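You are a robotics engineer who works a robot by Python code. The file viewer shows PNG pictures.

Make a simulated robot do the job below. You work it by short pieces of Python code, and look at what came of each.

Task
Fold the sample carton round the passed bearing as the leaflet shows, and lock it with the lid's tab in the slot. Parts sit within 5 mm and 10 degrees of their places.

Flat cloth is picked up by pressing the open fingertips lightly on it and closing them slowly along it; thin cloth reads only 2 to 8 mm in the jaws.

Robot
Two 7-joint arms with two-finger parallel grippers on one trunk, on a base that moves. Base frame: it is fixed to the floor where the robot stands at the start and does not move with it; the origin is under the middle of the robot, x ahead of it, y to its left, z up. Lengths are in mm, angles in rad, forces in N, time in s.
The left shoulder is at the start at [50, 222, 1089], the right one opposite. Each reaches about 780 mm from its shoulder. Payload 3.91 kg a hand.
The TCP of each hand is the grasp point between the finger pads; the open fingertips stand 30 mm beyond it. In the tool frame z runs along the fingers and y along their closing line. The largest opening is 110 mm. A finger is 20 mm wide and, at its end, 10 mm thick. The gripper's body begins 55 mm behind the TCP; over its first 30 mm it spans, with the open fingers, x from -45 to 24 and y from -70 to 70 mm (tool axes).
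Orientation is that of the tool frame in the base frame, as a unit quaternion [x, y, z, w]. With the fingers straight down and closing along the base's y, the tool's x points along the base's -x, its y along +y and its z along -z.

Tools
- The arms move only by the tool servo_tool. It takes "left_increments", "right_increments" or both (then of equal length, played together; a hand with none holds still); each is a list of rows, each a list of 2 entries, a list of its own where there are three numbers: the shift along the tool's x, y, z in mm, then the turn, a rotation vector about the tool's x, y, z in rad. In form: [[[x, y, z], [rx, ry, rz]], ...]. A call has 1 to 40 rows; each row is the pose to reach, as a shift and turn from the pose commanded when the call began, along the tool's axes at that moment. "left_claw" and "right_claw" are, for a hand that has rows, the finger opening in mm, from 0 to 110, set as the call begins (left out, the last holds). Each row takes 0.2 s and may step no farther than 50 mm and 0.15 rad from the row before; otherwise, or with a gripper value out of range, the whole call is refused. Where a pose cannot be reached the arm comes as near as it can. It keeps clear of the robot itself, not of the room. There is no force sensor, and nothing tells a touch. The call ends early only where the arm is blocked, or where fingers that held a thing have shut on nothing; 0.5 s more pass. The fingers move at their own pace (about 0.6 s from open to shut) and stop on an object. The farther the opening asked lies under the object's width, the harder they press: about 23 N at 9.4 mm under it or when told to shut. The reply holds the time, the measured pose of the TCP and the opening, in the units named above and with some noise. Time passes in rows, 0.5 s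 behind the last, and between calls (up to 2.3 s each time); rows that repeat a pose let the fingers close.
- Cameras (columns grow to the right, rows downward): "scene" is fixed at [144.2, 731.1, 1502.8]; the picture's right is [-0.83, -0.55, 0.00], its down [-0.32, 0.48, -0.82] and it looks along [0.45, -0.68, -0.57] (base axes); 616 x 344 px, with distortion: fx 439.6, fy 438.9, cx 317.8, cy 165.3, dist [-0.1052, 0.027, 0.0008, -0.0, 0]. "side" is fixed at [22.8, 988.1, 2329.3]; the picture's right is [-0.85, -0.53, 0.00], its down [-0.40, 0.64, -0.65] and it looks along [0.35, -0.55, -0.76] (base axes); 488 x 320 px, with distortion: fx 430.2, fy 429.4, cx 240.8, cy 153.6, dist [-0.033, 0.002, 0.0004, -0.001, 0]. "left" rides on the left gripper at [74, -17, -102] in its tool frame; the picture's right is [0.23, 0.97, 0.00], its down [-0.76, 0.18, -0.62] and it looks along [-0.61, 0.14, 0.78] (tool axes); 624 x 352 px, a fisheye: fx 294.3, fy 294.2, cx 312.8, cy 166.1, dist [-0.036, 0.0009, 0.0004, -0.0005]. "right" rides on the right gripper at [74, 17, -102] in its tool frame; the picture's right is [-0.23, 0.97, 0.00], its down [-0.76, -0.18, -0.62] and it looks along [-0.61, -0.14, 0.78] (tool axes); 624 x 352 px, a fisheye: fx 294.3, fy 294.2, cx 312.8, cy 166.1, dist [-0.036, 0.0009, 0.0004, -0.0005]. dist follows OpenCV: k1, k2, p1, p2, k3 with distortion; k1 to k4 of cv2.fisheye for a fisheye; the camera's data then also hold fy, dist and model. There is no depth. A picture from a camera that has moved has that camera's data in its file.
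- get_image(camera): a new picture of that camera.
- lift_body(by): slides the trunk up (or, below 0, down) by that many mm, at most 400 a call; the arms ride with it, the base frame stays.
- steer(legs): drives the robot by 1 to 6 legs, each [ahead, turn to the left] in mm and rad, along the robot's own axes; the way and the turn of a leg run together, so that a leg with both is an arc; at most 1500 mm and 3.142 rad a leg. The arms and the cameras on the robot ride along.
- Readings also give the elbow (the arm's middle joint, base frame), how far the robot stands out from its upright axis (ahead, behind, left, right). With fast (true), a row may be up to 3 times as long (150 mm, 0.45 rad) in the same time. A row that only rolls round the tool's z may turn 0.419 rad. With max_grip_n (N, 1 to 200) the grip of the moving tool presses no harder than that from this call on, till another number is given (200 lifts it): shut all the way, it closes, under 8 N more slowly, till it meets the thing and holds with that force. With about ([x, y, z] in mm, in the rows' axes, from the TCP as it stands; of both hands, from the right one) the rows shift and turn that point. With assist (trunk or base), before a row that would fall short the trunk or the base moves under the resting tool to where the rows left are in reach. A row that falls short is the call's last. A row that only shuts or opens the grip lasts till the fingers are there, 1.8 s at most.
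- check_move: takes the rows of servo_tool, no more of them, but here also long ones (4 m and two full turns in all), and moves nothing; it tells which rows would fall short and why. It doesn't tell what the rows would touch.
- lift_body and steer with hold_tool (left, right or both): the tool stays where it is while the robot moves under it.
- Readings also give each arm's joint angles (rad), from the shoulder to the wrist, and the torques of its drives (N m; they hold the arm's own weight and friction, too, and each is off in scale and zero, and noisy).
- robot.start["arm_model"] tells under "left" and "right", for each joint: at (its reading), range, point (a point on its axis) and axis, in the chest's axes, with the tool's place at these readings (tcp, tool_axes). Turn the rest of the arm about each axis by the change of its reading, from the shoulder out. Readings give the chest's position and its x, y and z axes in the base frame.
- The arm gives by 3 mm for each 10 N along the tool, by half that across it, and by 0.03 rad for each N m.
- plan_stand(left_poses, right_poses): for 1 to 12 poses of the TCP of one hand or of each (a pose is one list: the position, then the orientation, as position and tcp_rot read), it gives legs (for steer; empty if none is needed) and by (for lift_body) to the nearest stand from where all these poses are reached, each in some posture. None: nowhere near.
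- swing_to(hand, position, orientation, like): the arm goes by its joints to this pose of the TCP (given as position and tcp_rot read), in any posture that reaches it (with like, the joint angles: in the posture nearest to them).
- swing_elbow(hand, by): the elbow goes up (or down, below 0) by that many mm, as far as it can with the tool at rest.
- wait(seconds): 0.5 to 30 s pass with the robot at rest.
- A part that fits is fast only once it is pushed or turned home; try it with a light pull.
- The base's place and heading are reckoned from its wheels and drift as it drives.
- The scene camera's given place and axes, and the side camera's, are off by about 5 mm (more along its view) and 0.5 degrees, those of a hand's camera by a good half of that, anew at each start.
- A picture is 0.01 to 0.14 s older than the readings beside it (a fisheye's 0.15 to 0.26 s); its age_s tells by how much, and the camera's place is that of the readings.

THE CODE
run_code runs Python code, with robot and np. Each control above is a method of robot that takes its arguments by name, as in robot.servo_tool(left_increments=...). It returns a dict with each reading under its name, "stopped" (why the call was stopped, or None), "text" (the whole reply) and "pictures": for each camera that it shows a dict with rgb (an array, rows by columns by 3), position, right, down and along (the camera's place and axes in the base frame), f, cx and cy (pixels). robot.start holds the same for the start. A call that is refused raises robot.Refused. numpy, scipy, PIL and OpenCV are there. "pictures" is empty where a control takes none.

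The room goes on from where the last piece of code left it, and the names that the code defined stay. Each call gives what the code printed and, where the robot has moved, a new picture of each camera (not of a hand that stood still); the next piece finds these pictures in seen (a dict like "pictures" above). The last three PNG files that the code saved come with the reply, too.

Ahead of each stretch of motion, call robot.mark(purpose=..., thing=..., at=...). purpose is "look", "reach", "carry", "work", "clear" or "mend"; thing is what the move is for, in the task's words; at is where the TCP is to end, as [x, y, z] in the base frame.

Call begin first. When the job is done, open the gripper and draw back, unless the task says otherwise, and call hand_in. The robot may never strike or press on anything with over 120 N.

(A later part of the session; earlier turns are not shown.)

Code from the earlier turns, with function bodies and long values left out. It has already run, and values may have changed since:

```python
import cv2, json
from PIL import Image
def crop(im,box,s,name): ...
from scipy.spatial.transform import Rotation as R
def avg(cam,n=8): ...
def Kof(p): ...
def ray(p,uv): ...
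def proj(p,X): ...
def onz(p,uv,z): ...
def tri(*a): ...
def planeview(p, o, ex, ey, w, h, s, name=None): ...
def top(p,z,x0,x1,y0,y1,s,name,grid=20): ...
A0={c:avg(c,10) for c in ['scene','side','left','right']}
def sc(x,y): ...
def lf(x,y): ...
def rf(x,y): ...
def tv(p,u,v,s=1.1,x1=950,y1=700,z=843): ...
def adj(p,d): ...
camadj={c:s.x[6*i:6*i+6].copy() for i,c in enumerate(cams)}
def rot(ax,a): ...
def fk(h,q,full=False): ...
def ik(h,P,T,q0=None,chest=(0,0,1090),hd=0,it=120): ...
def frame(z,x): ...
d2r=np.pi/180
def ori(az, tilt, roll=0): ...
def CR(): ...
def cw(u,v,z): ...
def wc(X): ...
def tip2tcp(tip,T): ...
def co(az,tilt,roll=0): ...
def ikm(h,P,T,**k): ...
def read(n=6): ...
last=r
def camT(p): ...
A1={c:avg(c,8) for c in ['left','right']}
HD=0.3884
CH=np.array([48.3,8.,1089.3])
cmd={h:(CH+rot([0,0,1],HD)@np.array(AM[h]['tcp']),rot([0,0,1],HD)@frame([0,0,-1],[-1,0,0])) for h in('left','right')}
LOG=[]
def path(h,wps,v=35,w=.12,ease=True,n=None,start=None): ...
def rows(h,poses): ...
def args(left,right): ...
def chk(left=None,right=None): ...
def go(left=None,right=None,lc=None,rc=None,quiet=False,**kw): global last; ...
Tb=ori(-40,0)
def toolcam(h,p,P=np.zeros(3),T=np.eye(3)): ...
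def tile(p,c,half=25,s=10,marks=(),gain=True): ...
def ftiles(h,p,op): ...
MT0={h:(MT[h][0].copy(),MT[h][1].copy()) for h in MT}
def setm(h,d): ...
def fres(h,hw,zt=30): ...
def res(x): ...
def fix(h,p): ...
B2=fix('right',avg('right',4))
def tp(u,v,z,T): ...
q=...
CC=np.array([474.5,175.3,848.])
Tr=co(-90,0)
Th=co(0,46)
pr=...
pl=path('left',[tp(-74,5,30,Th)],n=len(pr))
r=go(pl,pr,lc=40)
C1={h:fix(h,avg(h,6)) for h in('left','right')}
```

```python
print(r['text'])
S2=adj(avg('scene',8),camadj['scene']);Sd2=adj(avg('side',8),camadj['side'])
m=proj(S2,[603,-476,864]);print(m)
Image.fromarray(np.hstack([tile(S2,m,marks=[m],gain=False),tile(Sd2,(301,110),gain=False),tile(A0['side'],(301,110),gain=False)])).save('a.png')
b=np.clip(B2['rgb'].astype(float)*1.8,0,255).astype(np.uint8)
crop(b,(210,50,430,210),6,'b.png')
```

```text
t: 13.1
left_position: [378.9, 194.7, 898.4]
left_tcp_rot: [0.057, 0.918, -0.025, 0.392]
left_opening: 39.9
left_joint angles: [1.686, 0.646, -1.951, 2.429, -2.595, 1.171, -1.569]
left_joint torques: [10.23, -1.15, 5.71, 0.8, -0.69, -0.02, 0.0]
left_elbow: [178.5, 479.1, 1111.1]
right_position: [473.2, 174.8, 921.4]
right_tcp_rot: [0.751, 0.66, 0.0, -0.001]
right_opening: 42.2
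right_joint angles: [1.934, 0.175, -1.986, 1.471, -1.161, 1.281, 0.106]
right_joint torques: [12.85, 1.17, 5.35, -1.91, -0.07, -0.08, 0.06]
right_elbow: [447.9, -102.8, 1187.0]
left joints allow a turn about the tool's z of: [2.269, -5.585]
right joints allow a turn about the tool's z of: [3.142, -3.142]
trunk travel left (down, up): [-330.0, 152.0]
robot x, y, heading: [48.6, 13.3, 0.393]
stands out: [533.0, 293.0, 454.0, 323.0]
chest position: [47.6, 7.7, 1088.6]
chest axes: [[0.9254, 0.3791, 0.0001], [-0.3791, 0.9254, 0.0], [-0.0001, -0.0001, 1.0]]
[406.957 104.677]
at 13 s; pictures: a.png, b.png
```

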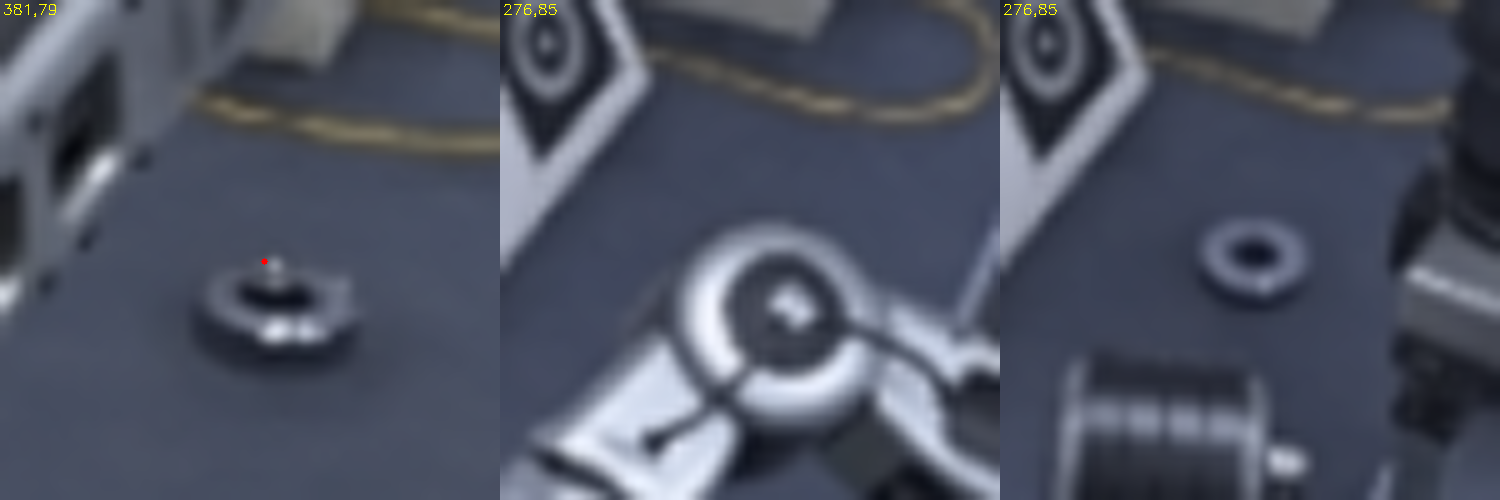

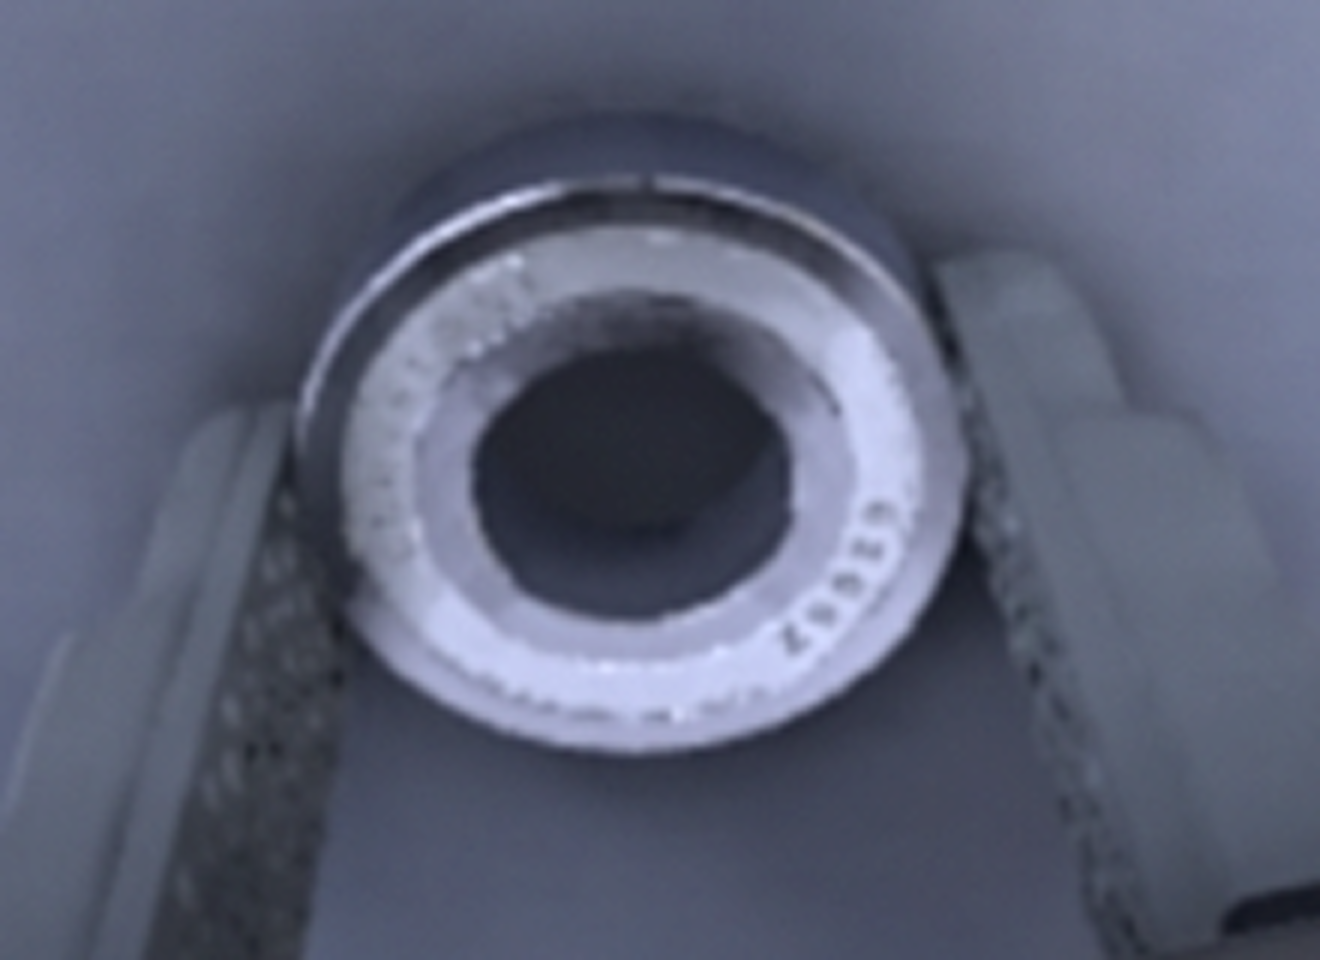

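```python
print(proj(S2,[604.2,-478.2,858.3]),onz(S2,(408.1,108),863),onz(S2,(408.1,108),858.3))
crop(Sd2['rgb'],(215,0,375,130),8,'a.png')
crop(S2['rgb'],(330,0,490,130),8,'b.png')
im=np.hstack([cv2.resize(A1['left']['rgb'][170:320,500:624],None,fx=6,fy=6,interpolation=cv2.INTER_CUBIC),cv2.resize(A1['right']['rgb'][70:220,0:124],None,fx=6,fy=6,interpolation=cv2.INTER_CUBIC)])
Image.fromarray(im).save('c.png')
```

```text
[406.692 105.908] [ 591.216 -458.539  863.   ] [ 594.469 -467.233  858.3  ]
at 13 s; pictures: a.png, b.png, c.png
```

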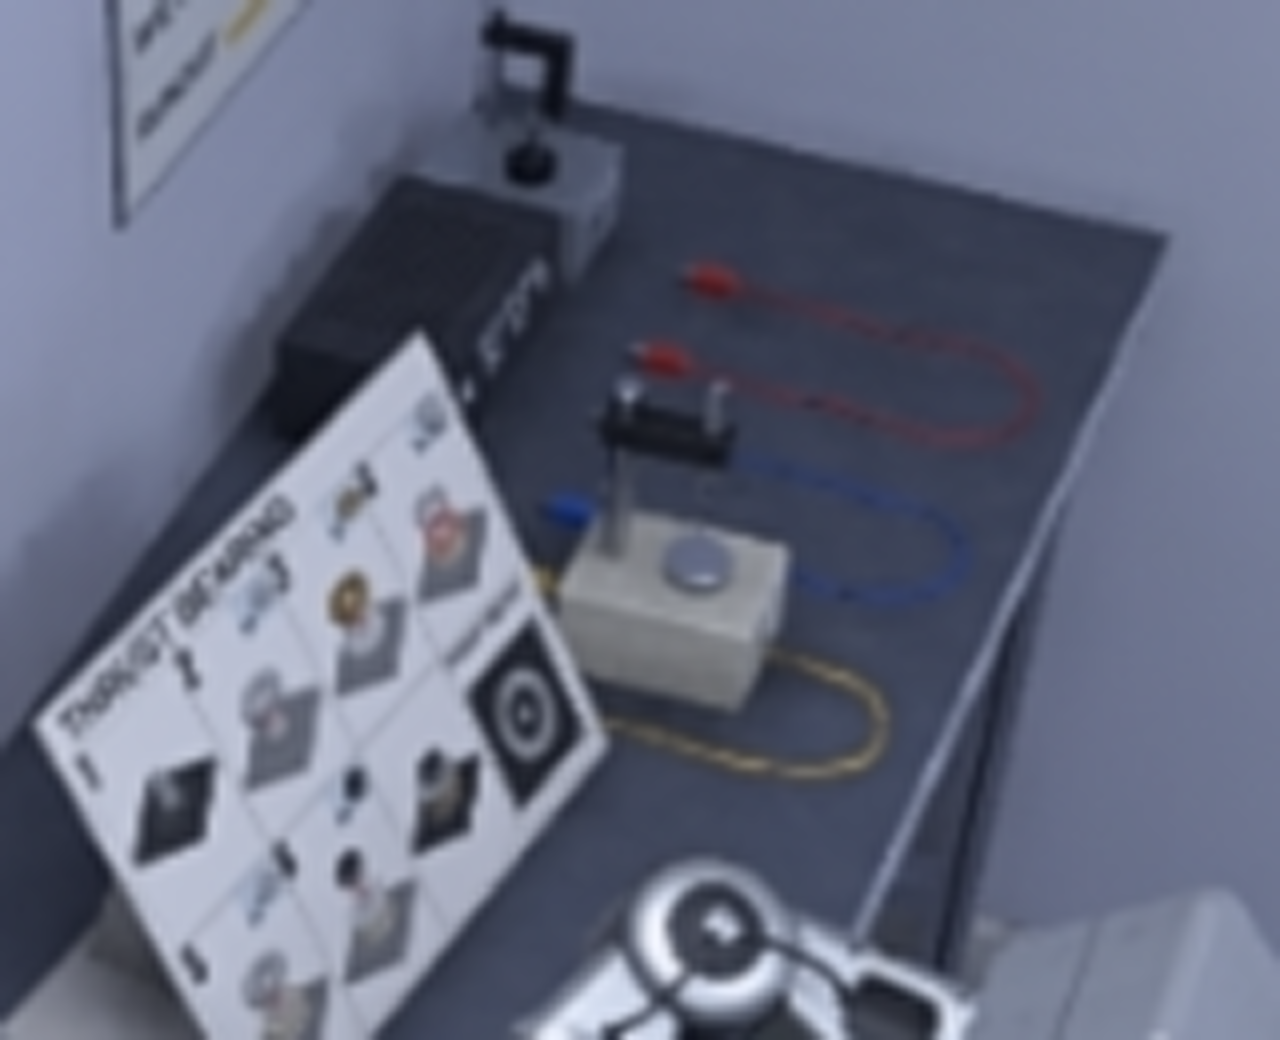

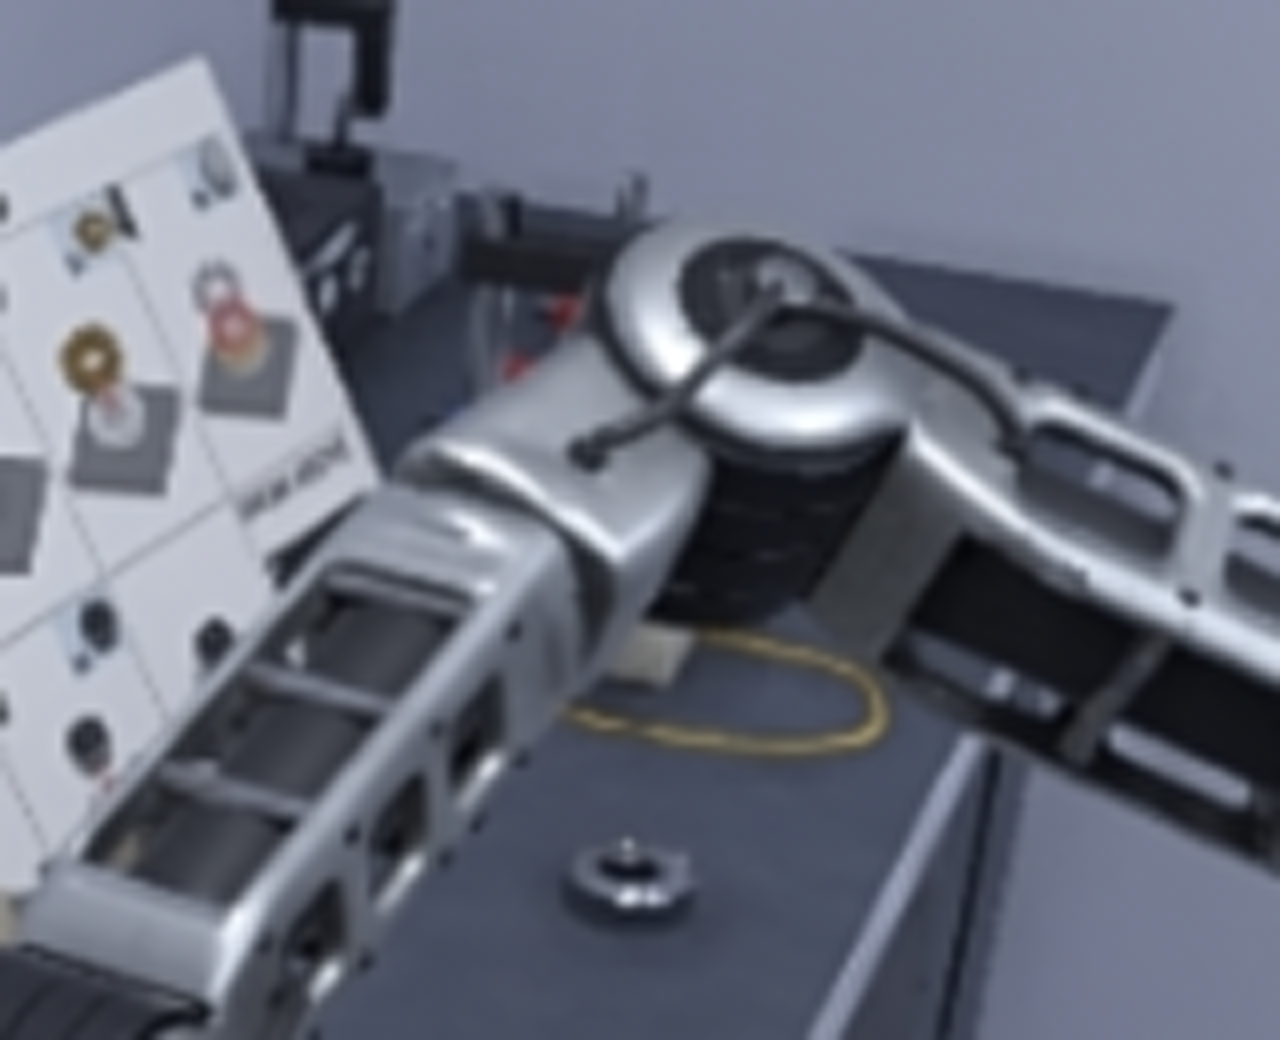

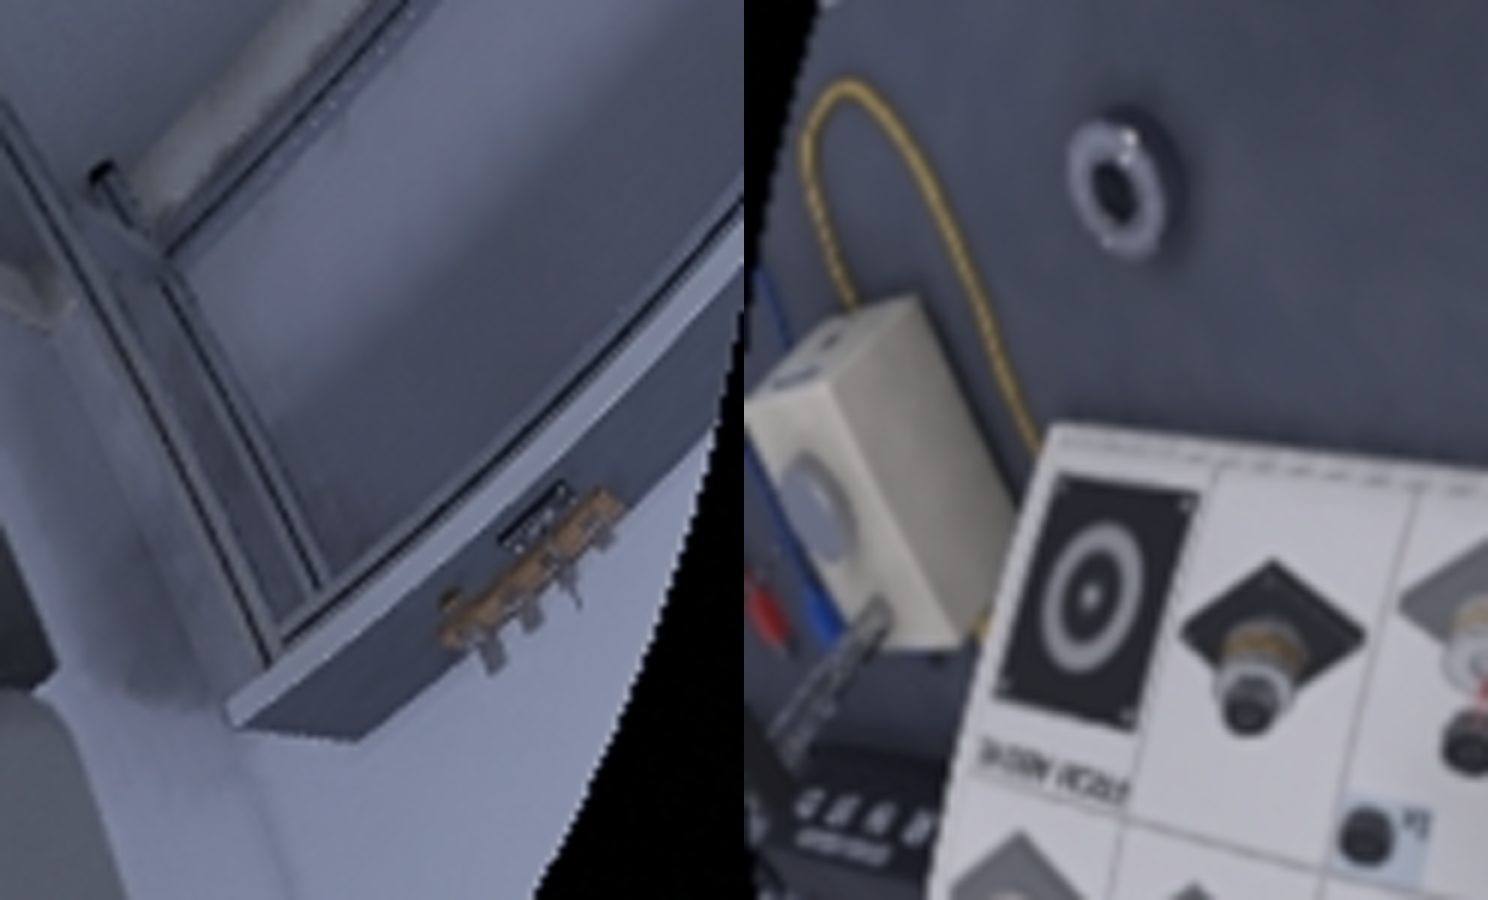

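```python
def ctop(p,z,u0,u1,v0,v1,s,name=None,grid=10):
    im=planeview(p,cw(u1,v1,z),-CR()[:,1],-CR()[:,0],v1-v0,u1-u0,s).copy()
    ov=im.copy()
    us=range(int(np.ceil(u0/grid)*grid),int(u1),grid);vs=range(int(np.ceil(v0/grid)*grid),int(v1),grid)
    for x in us:cv2.line(ov,(0,int((u1-x)*s)),(im.shape[1],int((u1-x)*s)),(0,255,255),1)
    for y in vs:cv2.line(ov,(int((v1-y)*s),0),(int((v1-y)*s),im.shape[0]),(0,255,255),1)
    im=cv2.addWeighted(ov,.18,im,.82,0)
    for x in us:cv2.putText(im,str(x),(0,int((u1-x)*s)),0,.4,(255,255,0),1)
    for y in vs:cv2.putText(im,str(y),(int((v1-y)*s),12),0,.4,(255,255,0),1)
    if name:Image.fromarray(im).save(name)
    return im
ctop(C1['right'],1.2,-125,155,-110,110,5,'a.png')
Tb=ori(-50,0)
pr=path('right',[([472,120,980],ori(-93,0)),([465,-50,1025],ori(-80,0)),([520,-280,1015],ori(-65,0)),([592,-463,940],Tb)],v=44)
robot.mark(purpose='mend',thing='passed bearing',at=[592,-463,879])
r=go(right=pr,rc=72)
B3=fix('right',avg('right',6));print(B3['P'])
top(B3,863,530,660,-530,-400,6,'b.png',grid=10)
```

```text
right cmd [ 592. -463.  940.] err [-0.6 -0.5  0.1] rot [-0.002 -0.004  0.001] open 72.0 
  cam [  74.6   18.2 -102.6] [-0.481 -0.602  1.724] 
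  q [2.108, 1.59, -1.944, 1.223, -1.637, 1.717, -2.251] tq [4.73, -6.87, 5.85, 0.06, 0.15, 0.0, 0.03] elb [307.7, -450.1, 1087.4]
[ 590.646 -460.767  939.576]
at 18 s; pictures: scene, right, side, a.png, b.png
```

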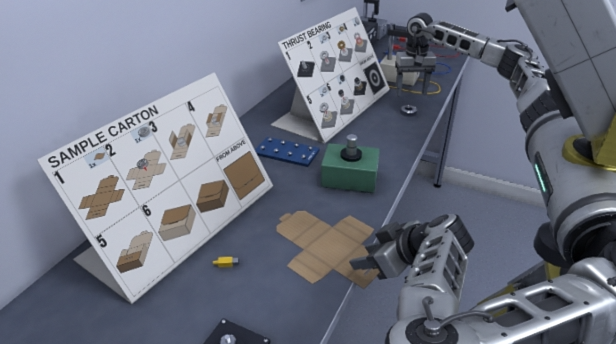

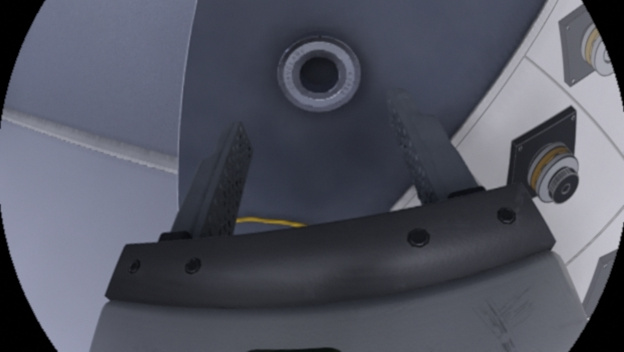

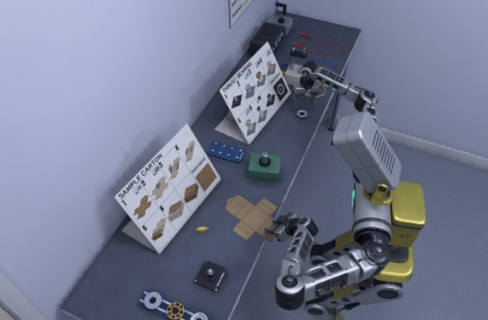

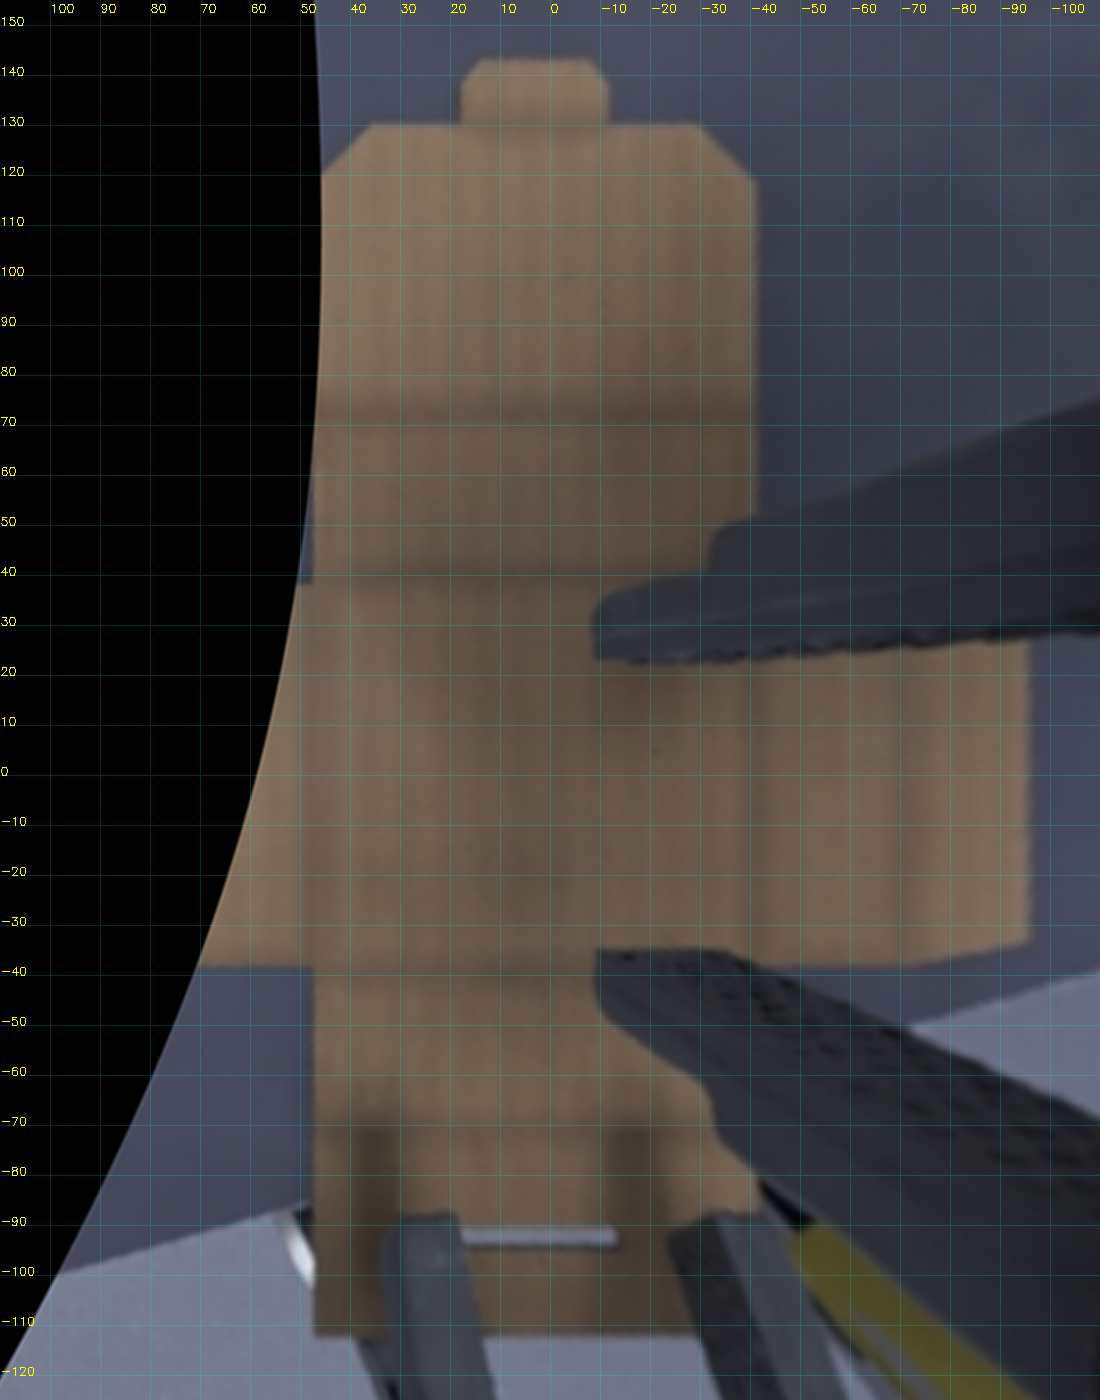

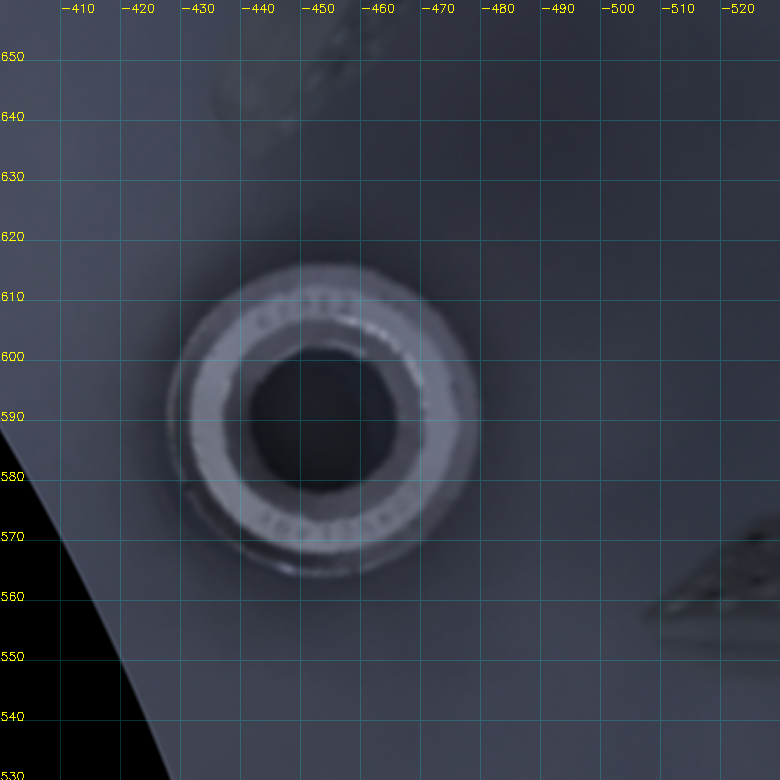

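```python
def inhand(name=None):
    B=fix('right',avg('right',3))
    im=planeview(B,B['P']+B['T']@[-40,-40,16],B['T'][:,1],B['T'][:,0],80,80,8).copy()
    im=np.clip(im*1.5,0,255).astype(np.uint8)
    cv2.circle(im,(320,320),208,(255,0,0),1);cv2.circle(im,(320,320),100,(255,0,0),1);print(B['P'])
    if name:Image.fromarray(im).save(name)
    return im
go(right=path('right',[([591.2,-456.1,905],Tb),([591.2,-456.1,878.3],Tb)],v=18))
r=go(right=[cmd['right']],rc=0)
i1=inhand()
r=go(right=path('right',[([591.2,-456.1,885],Tb)],n=3))
i2=inhand()
Image.fromarray(np.hstack([i1,i2])).save('a.png')
```

```text
right cmd [ 591.2 -456.1  878.3] err [-0.6  1.7  1.8] rot [0.    0.    0.001] open 72.0 
  cam [  75.    19.4 -105.7] [-0.483 -0.605  1.722] 
  q [1.979, 1.6, -2.025, 1.26, -1.569, 1.522, -2.218] tq [3.39, -5.2, 4.56, -0.1, 0.33, -0.15, 0.0] elb [300.8, -451.1, 1082.7]
right cmd [ 591.2 -456.1  878.3] err [-0.5  1.9  1.9] rot [-0.003 -0.001  0.001] open 51.3 
  cam [  75.    19.6 -105.7] [-0.482 -0.606  1.722] 
  q [1.977, 1.6, -2.025, 1.26, -1.571, 1.522, -2.218] tq [3.92, -4.59, 4.61, 0.27, 0.31, -0.11, 0.04] elb [301.7, -450.6, 1084.9]
[ 590.7   -453.052  881.243]
right cmd [ 591.2 -456.1  885. ] err [ 0.1  2.6 -0.2] rot [0.    0.    0.001] open 51.3 
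  cam [  76.2   19.  -101.9] [-0.479 -0.603  1.721] 
  q [1.983, 1.604, -2.012, 1.265, -1.578, 1.538, -2.217] tq [5.68, -5.56, 6.5, -0.34, 0.05, 0.06, 0.03] elb [300.7, -448.8, 1083.6]
[ 589.269 -452.242  883.868]
at 21 s; pictures: scene, right, side, a.png
```

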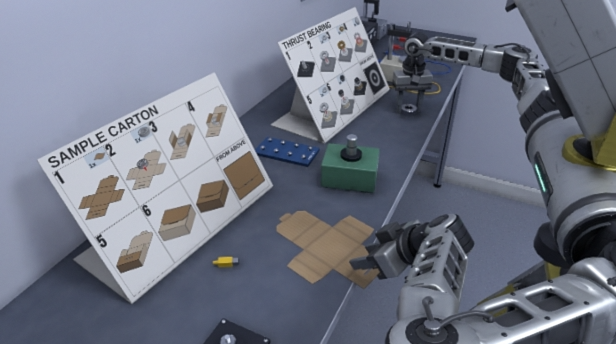

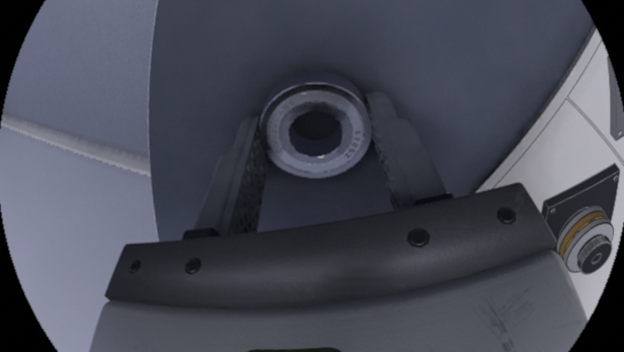

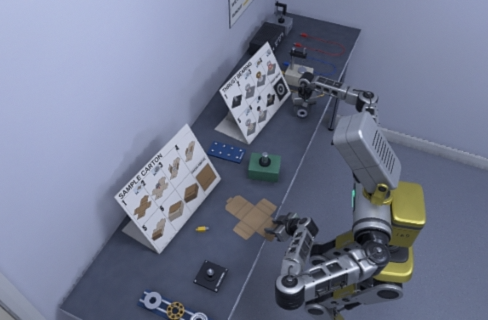

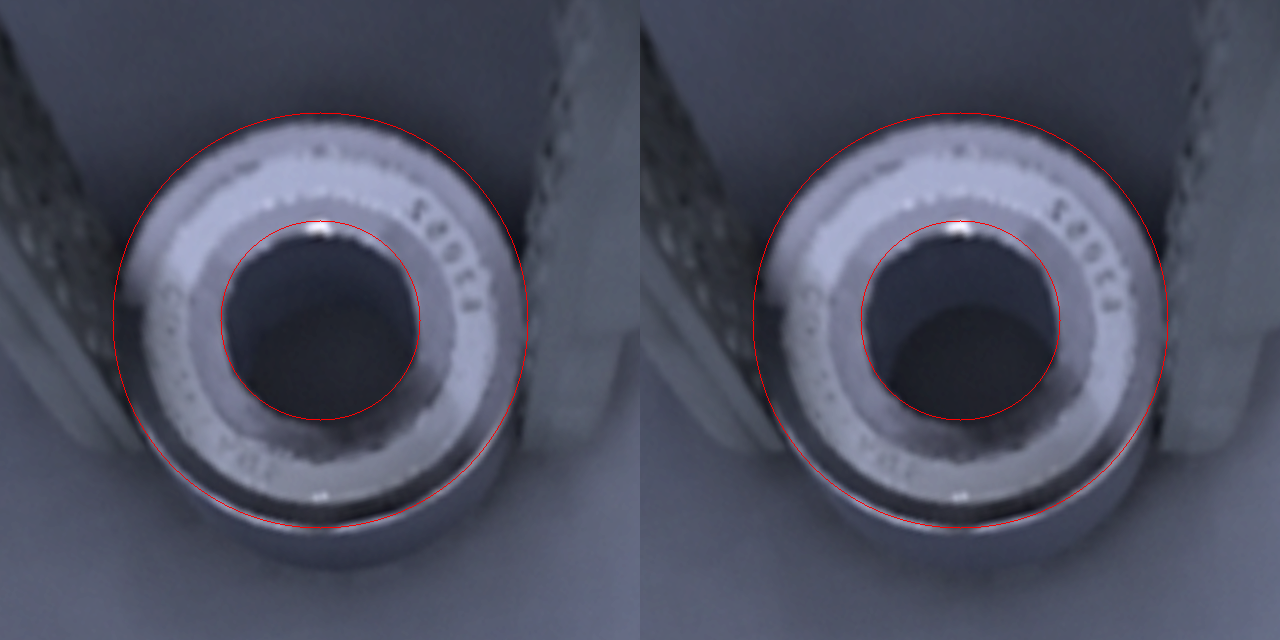

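```python
robot.mark(purpose='carry',thing='passed bearing',at=[474.5,176,881.5])
r=go(right=path('right',[([580,-420,893],ori(-52,0)),([530,-250,912],ori(-66,0))],v=24))
i3=inhand()
Image.fromarray(np.hstack([i2,i3])).save('a.png')
```

```text
right cmd [ 530. -250.  912.] err [-0.6  1.9 -1.5] rot [ 0.001 -0.006  0.004] open 51.3 
  cam [  76.6   16.8 -102.2] [-0.484 -0.6    1.721] 
  q [1.906, 1.552, -1.864, 1.974, -1.552, 1.604, -1.183] tq [5.88, -3.28, 6.42, -0.35, 0.13, -0.05, 0.02] elb [314.2, -445.2, 1091.4]
[ 527.631 -246.267  911.219]
at 24 s; pictures: scene, right, side, a.png
```

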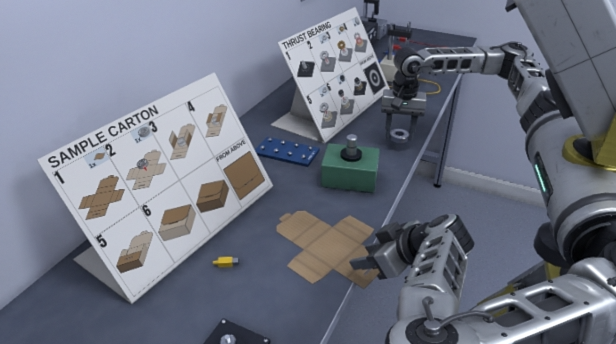

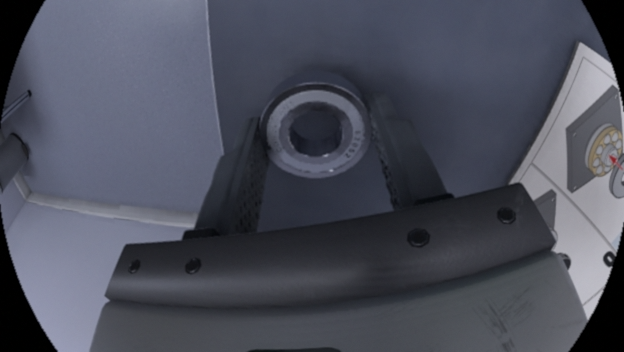

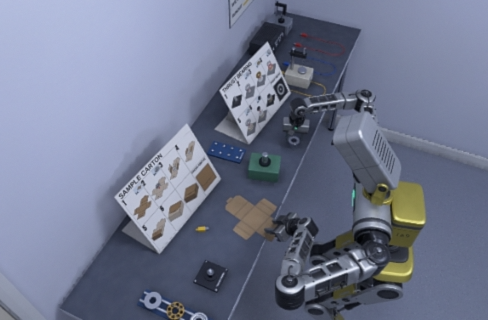

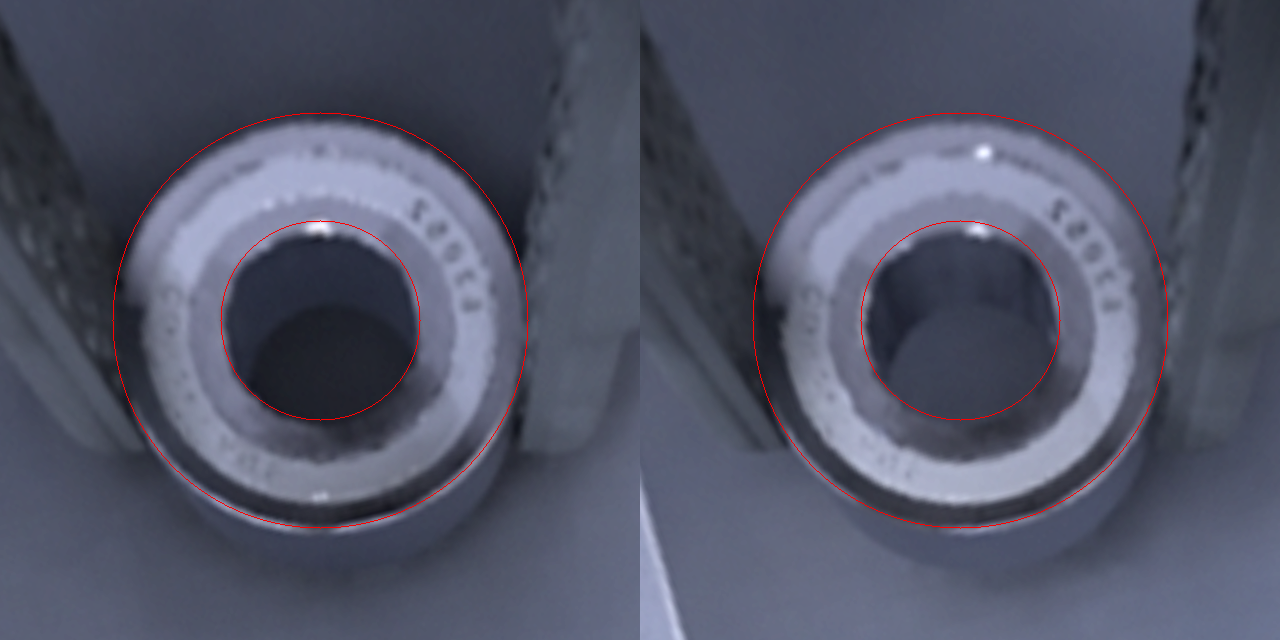

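```python
CC[2]=850
def upd():
    for h in('left','right'):
        D=np.array([camT(p)@MT0[h][1].T for hh,c,rr,p in LOG if hh==h]);E=np.array([p['position']-rr[h+'_position'] for hh,c,rr,p in LOG if hh==h])
        O=np.einsum('nij,ni->nj',D,E);print(h,len(O),O.mean(0),O.std(0))
upd()
r=go(right=path('right',[([500,-170,968],ori(-75,0)),([478,-50,985],ori(-85,0)),([474,60,968],ori(-93,0)),tp(0,-12,45,Tr),tp(0,-1,14,Tr)],v=26))
NOM={'right':np.array([74,17,-102.3]),'left':np.array([74,-17,-102.3])}
def fix(h,p,rr=None):
    T=R.from_matrix(camT(p)@MT0[h][1].T).as_matrix();P=p['position']-T@NOM[h]
    rr=rr or last
    if np.linalg.norm(P-rr[h+'_position'])<6:
        P=.35*P+.65*np.array(rr[h+'_position']);T=R.from_matrix([T,R.from_quat(rr[h+'_tcp_rot']).as_matrix()]).mean().as_matrix()
    q=toolcam(h,p,P,T);q['P']=P;q['T']=T;return q
C2=fix('right',avg('right',4))
print(wc(C2['P']+30*C2['T'][:,2]))
ctop(C2,1,-125,155,-110,70,4.5,'a.png')
```

```text
left 1 [  73.581  -18.195 -101.465] [0. 0. 0.]
right 9 [  73.931   18.272 -103.278] [0.763 0.706 0.829]
right cmd [474.4 174.3 894. ] err [-0.3  0.6 -1. ] rot [-0.004  0.002  0.005] open 51.3 
  cam [  74.4   17.1 -102.6] [-0.482 -0.603  1.717] 
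  q [1.733, 0.218, -1.803, 1.477, -1.391, 1.396, 0.164] tq [13.6, 0.76, 6.62, -0.84, 0.01, -0.02, 0.07] elb [465.9, -108.6, 1130.4]
[-0.048 -0.675 13.494]
at 29 s; pictures: scene, right, side, a.png
```

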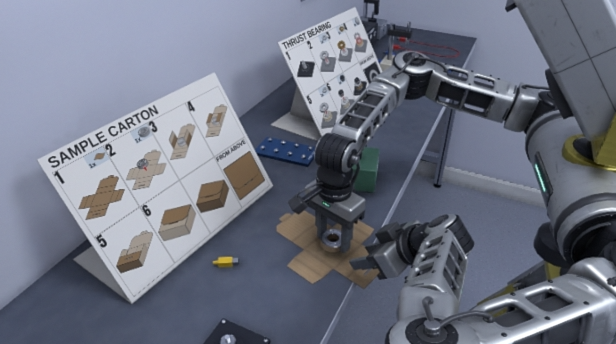

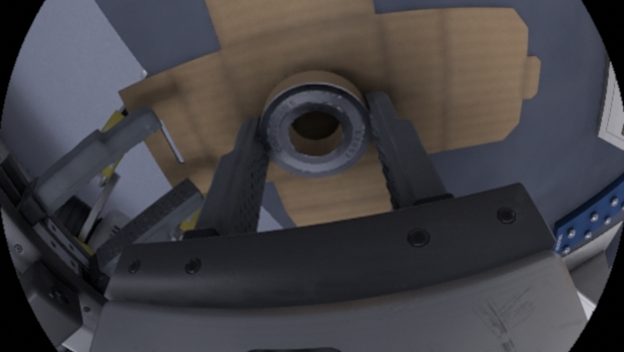

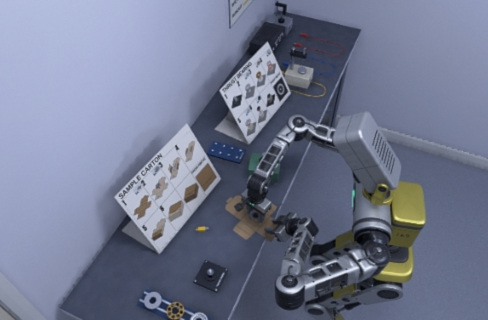

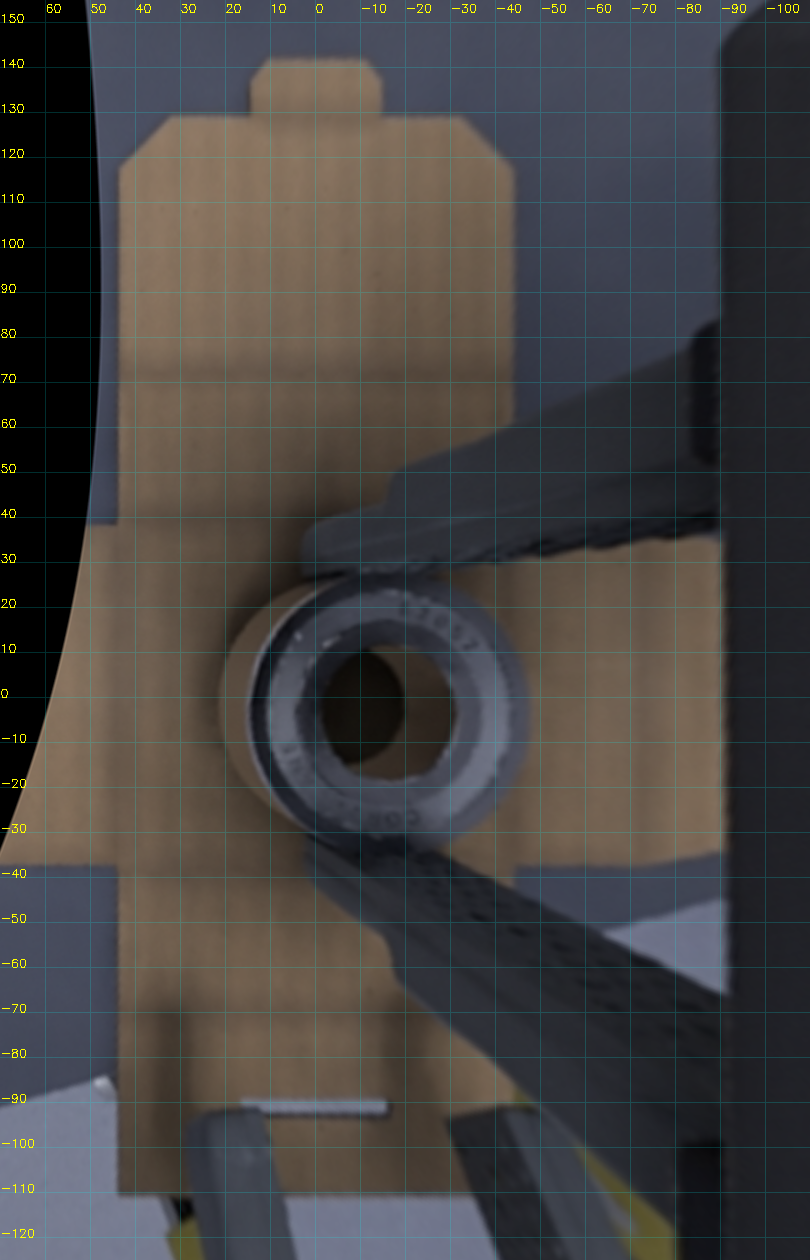

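```python
CC=cw(0.4,0,0)
r=go(path('left',[tp(-59,8,14,Th),tp(-59,8,7,Th)],n=5),path('right',[tp(0,-1.2,1.2,Tr)],n=5))
robot.mark(purpose='clear',thing='passed bearing',at=list(cw(0,0,52)))
r=go(right=[cmd['right']],rc=62)
def snap(n=3):
    o={h:fix(h,avg(h,n)) for h in('left','right')}
    for h in o:print(h,'tip',wc(o[h]['P']+30*o[h]['T'][:,2]).round(1))
    return o
V=snap()
ctop(V['right'],16,-60,60,-60,60,6,'a.png')
def view(p,c,fov=60,W=1200,H=800,up=(0,0,1),gain=1.3):
    a=cw(*c)-p['position'];a/=np.linalg.norm(a);rt=np.cross(a,CR()@np.array(up,float));rt/=np.linalg.norm(rt);dn=np.cross(a,rt)
    f=W/2/np.tan(fov*d2r/2)
    im=planeview(p,p['position']+a*f-rt*W/2-dn*H/2,rt,dn,W,H,1)
    return dict(rgb=np.clip(im*gain,0,255).astype(np.uint8),position=p['position'],right=rt,down=dn,along=a,f=f,fy=f,cx=W/2,cy=H/2,dist=np.zeros(5),model='radial')
def sv(im,n):Image.fromarray(im).save(n)
sv(view(V['left'],(0,0,10),70)['rgb'],'b.png')
```

```text
left cmd [396.  193.6 877.8] err [0.5 0.2 1.6] rot [-0.001 -0.004  0.003] open 39.9 
  cam [  73.8  -17.6 -102.6] [-0.574 -0.452  1.283] 
  q [1.639, 0.621, -1.969, 2.354, -2.646, 1.133, -1.578] tq [8.93, -1.77, 4.55, 0.82, -0.42, 0.04, 0.04] elb [182.3, 477.3, 1094.9]
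right cmd [474.7 174.1 881.2] err [-0.2  1.9  0.7] rot [-0.004  0.002  0.007] open 51.3 
  cam [  77.1   16.5 -102.9] [-0.484 -0.602  1.717] 
  q [1.73, 0.208, -1.84, 1.47, -1.388, 1.36, 0.161] tq [12.94, 0.03, 6.24, -1.27, -0.07, -0.08, 0.08] elb [467.5, -105.4, 1129.0]
right cmd [474.7 174.1 881.2] err [-0.2  1.9  0.6] rot [0. 0. 0.] open 61.9 
  cam [  76.5   16.3 -103.7] [-0.478 -0.602  1.722] 
  q [1.73, 0.211, -1.838, 1.471, -1.389, 1.356, 0.168] tq [12.16, 1.08, 5.13, -0.9, -0.17, 0.22, 0.07] elb [464.8, -108.0, 1129.5]
left tip [-58.7   8.2   8.4]
right tip [-0.5  1.   2. ]
at 31 s; pictures: scene, right, left, side, a.png, b.png
```

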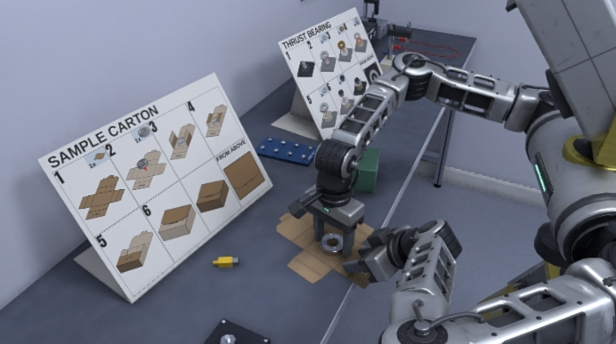

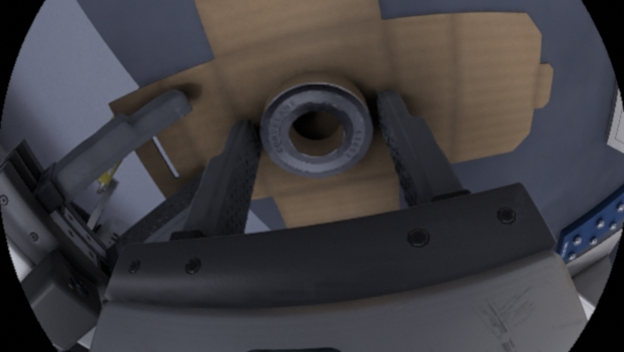

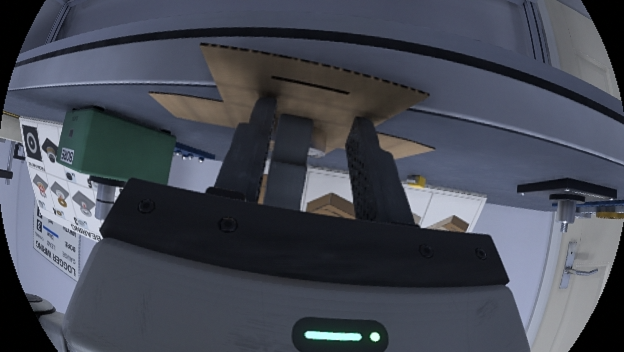

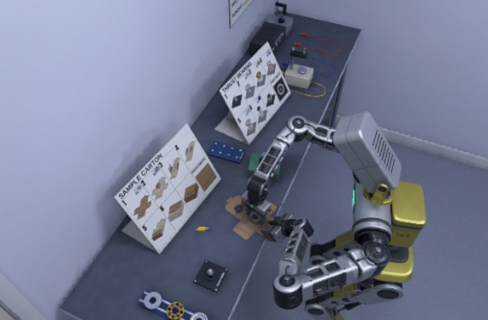

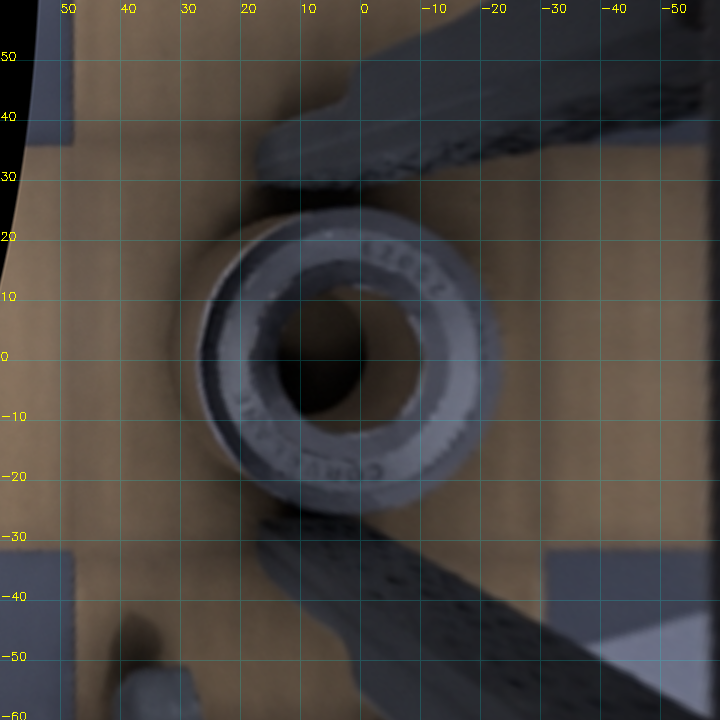

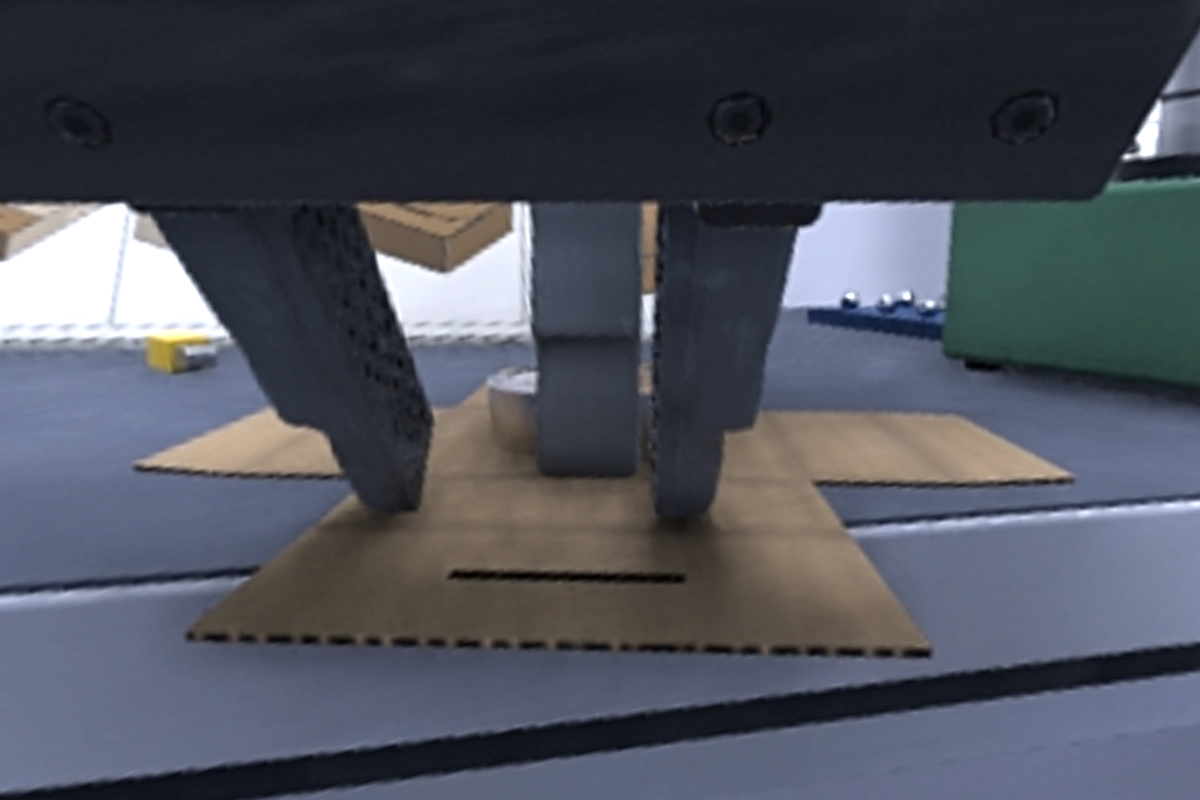

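```python
robot.mark(purpose='reach',thing="carton's right side wall",at=list(cw(0,-68,30)))
go(right=path('right',[tp(0,-5,8,Tr),tp(0,-48,9,Tr)],n=3),quiet=True)
go(right=path('right',[tp(0,-69,7,Tr),tp(0,-69,-1.2,Tr)],n=4),rc=85)
r=go(right=[cmd['right']],rc=0,max_grip_n=15)
V=snap()
ctop(V['right'],1,-70,70,-120,20,6,'a.png')
sv(view(V['left'],(0,-40,10),60)['rgb'],'b.png')
```

```text
right cmd [466.  106.8 878.8] err [-0.8  1.1  1.3] rot [0. 0. 0.] open 85.5 
  cam [  76.5   16.3 -102.8] [-0.479 -0.603  1.724] 
  q [1.761, 0.433, -1.864, 1.754, -1.436, 1.333, 0.227] tq [10.76, 0.22, 5.4, -0.47, -0.05, -0.08, 0.03] elb [472.8, -169.3, 1135.0]
right cmd [466.  106.8 878.8] err [-0.8  1.1  1.3] rot [0. 0. 0.] open 76.6 
  cam [  76.4   16.4 -102.8] [-0.478 -0.603  1.724] 
  q [1.761, 0.435, -1.862, 1.756, -1.435, 1.333, 0.227] tq [11.26, 0.06, 5.44, -0.48, 0.06, -0.02, 0.07] elb [472.8, -169.3, 1135.0]
left tip [-58.6   8.2   8.4]
right tip [ -0.8 -67.5  -0.2]
at 34 s; pictures: scene, right, side, a.png, b.png
```

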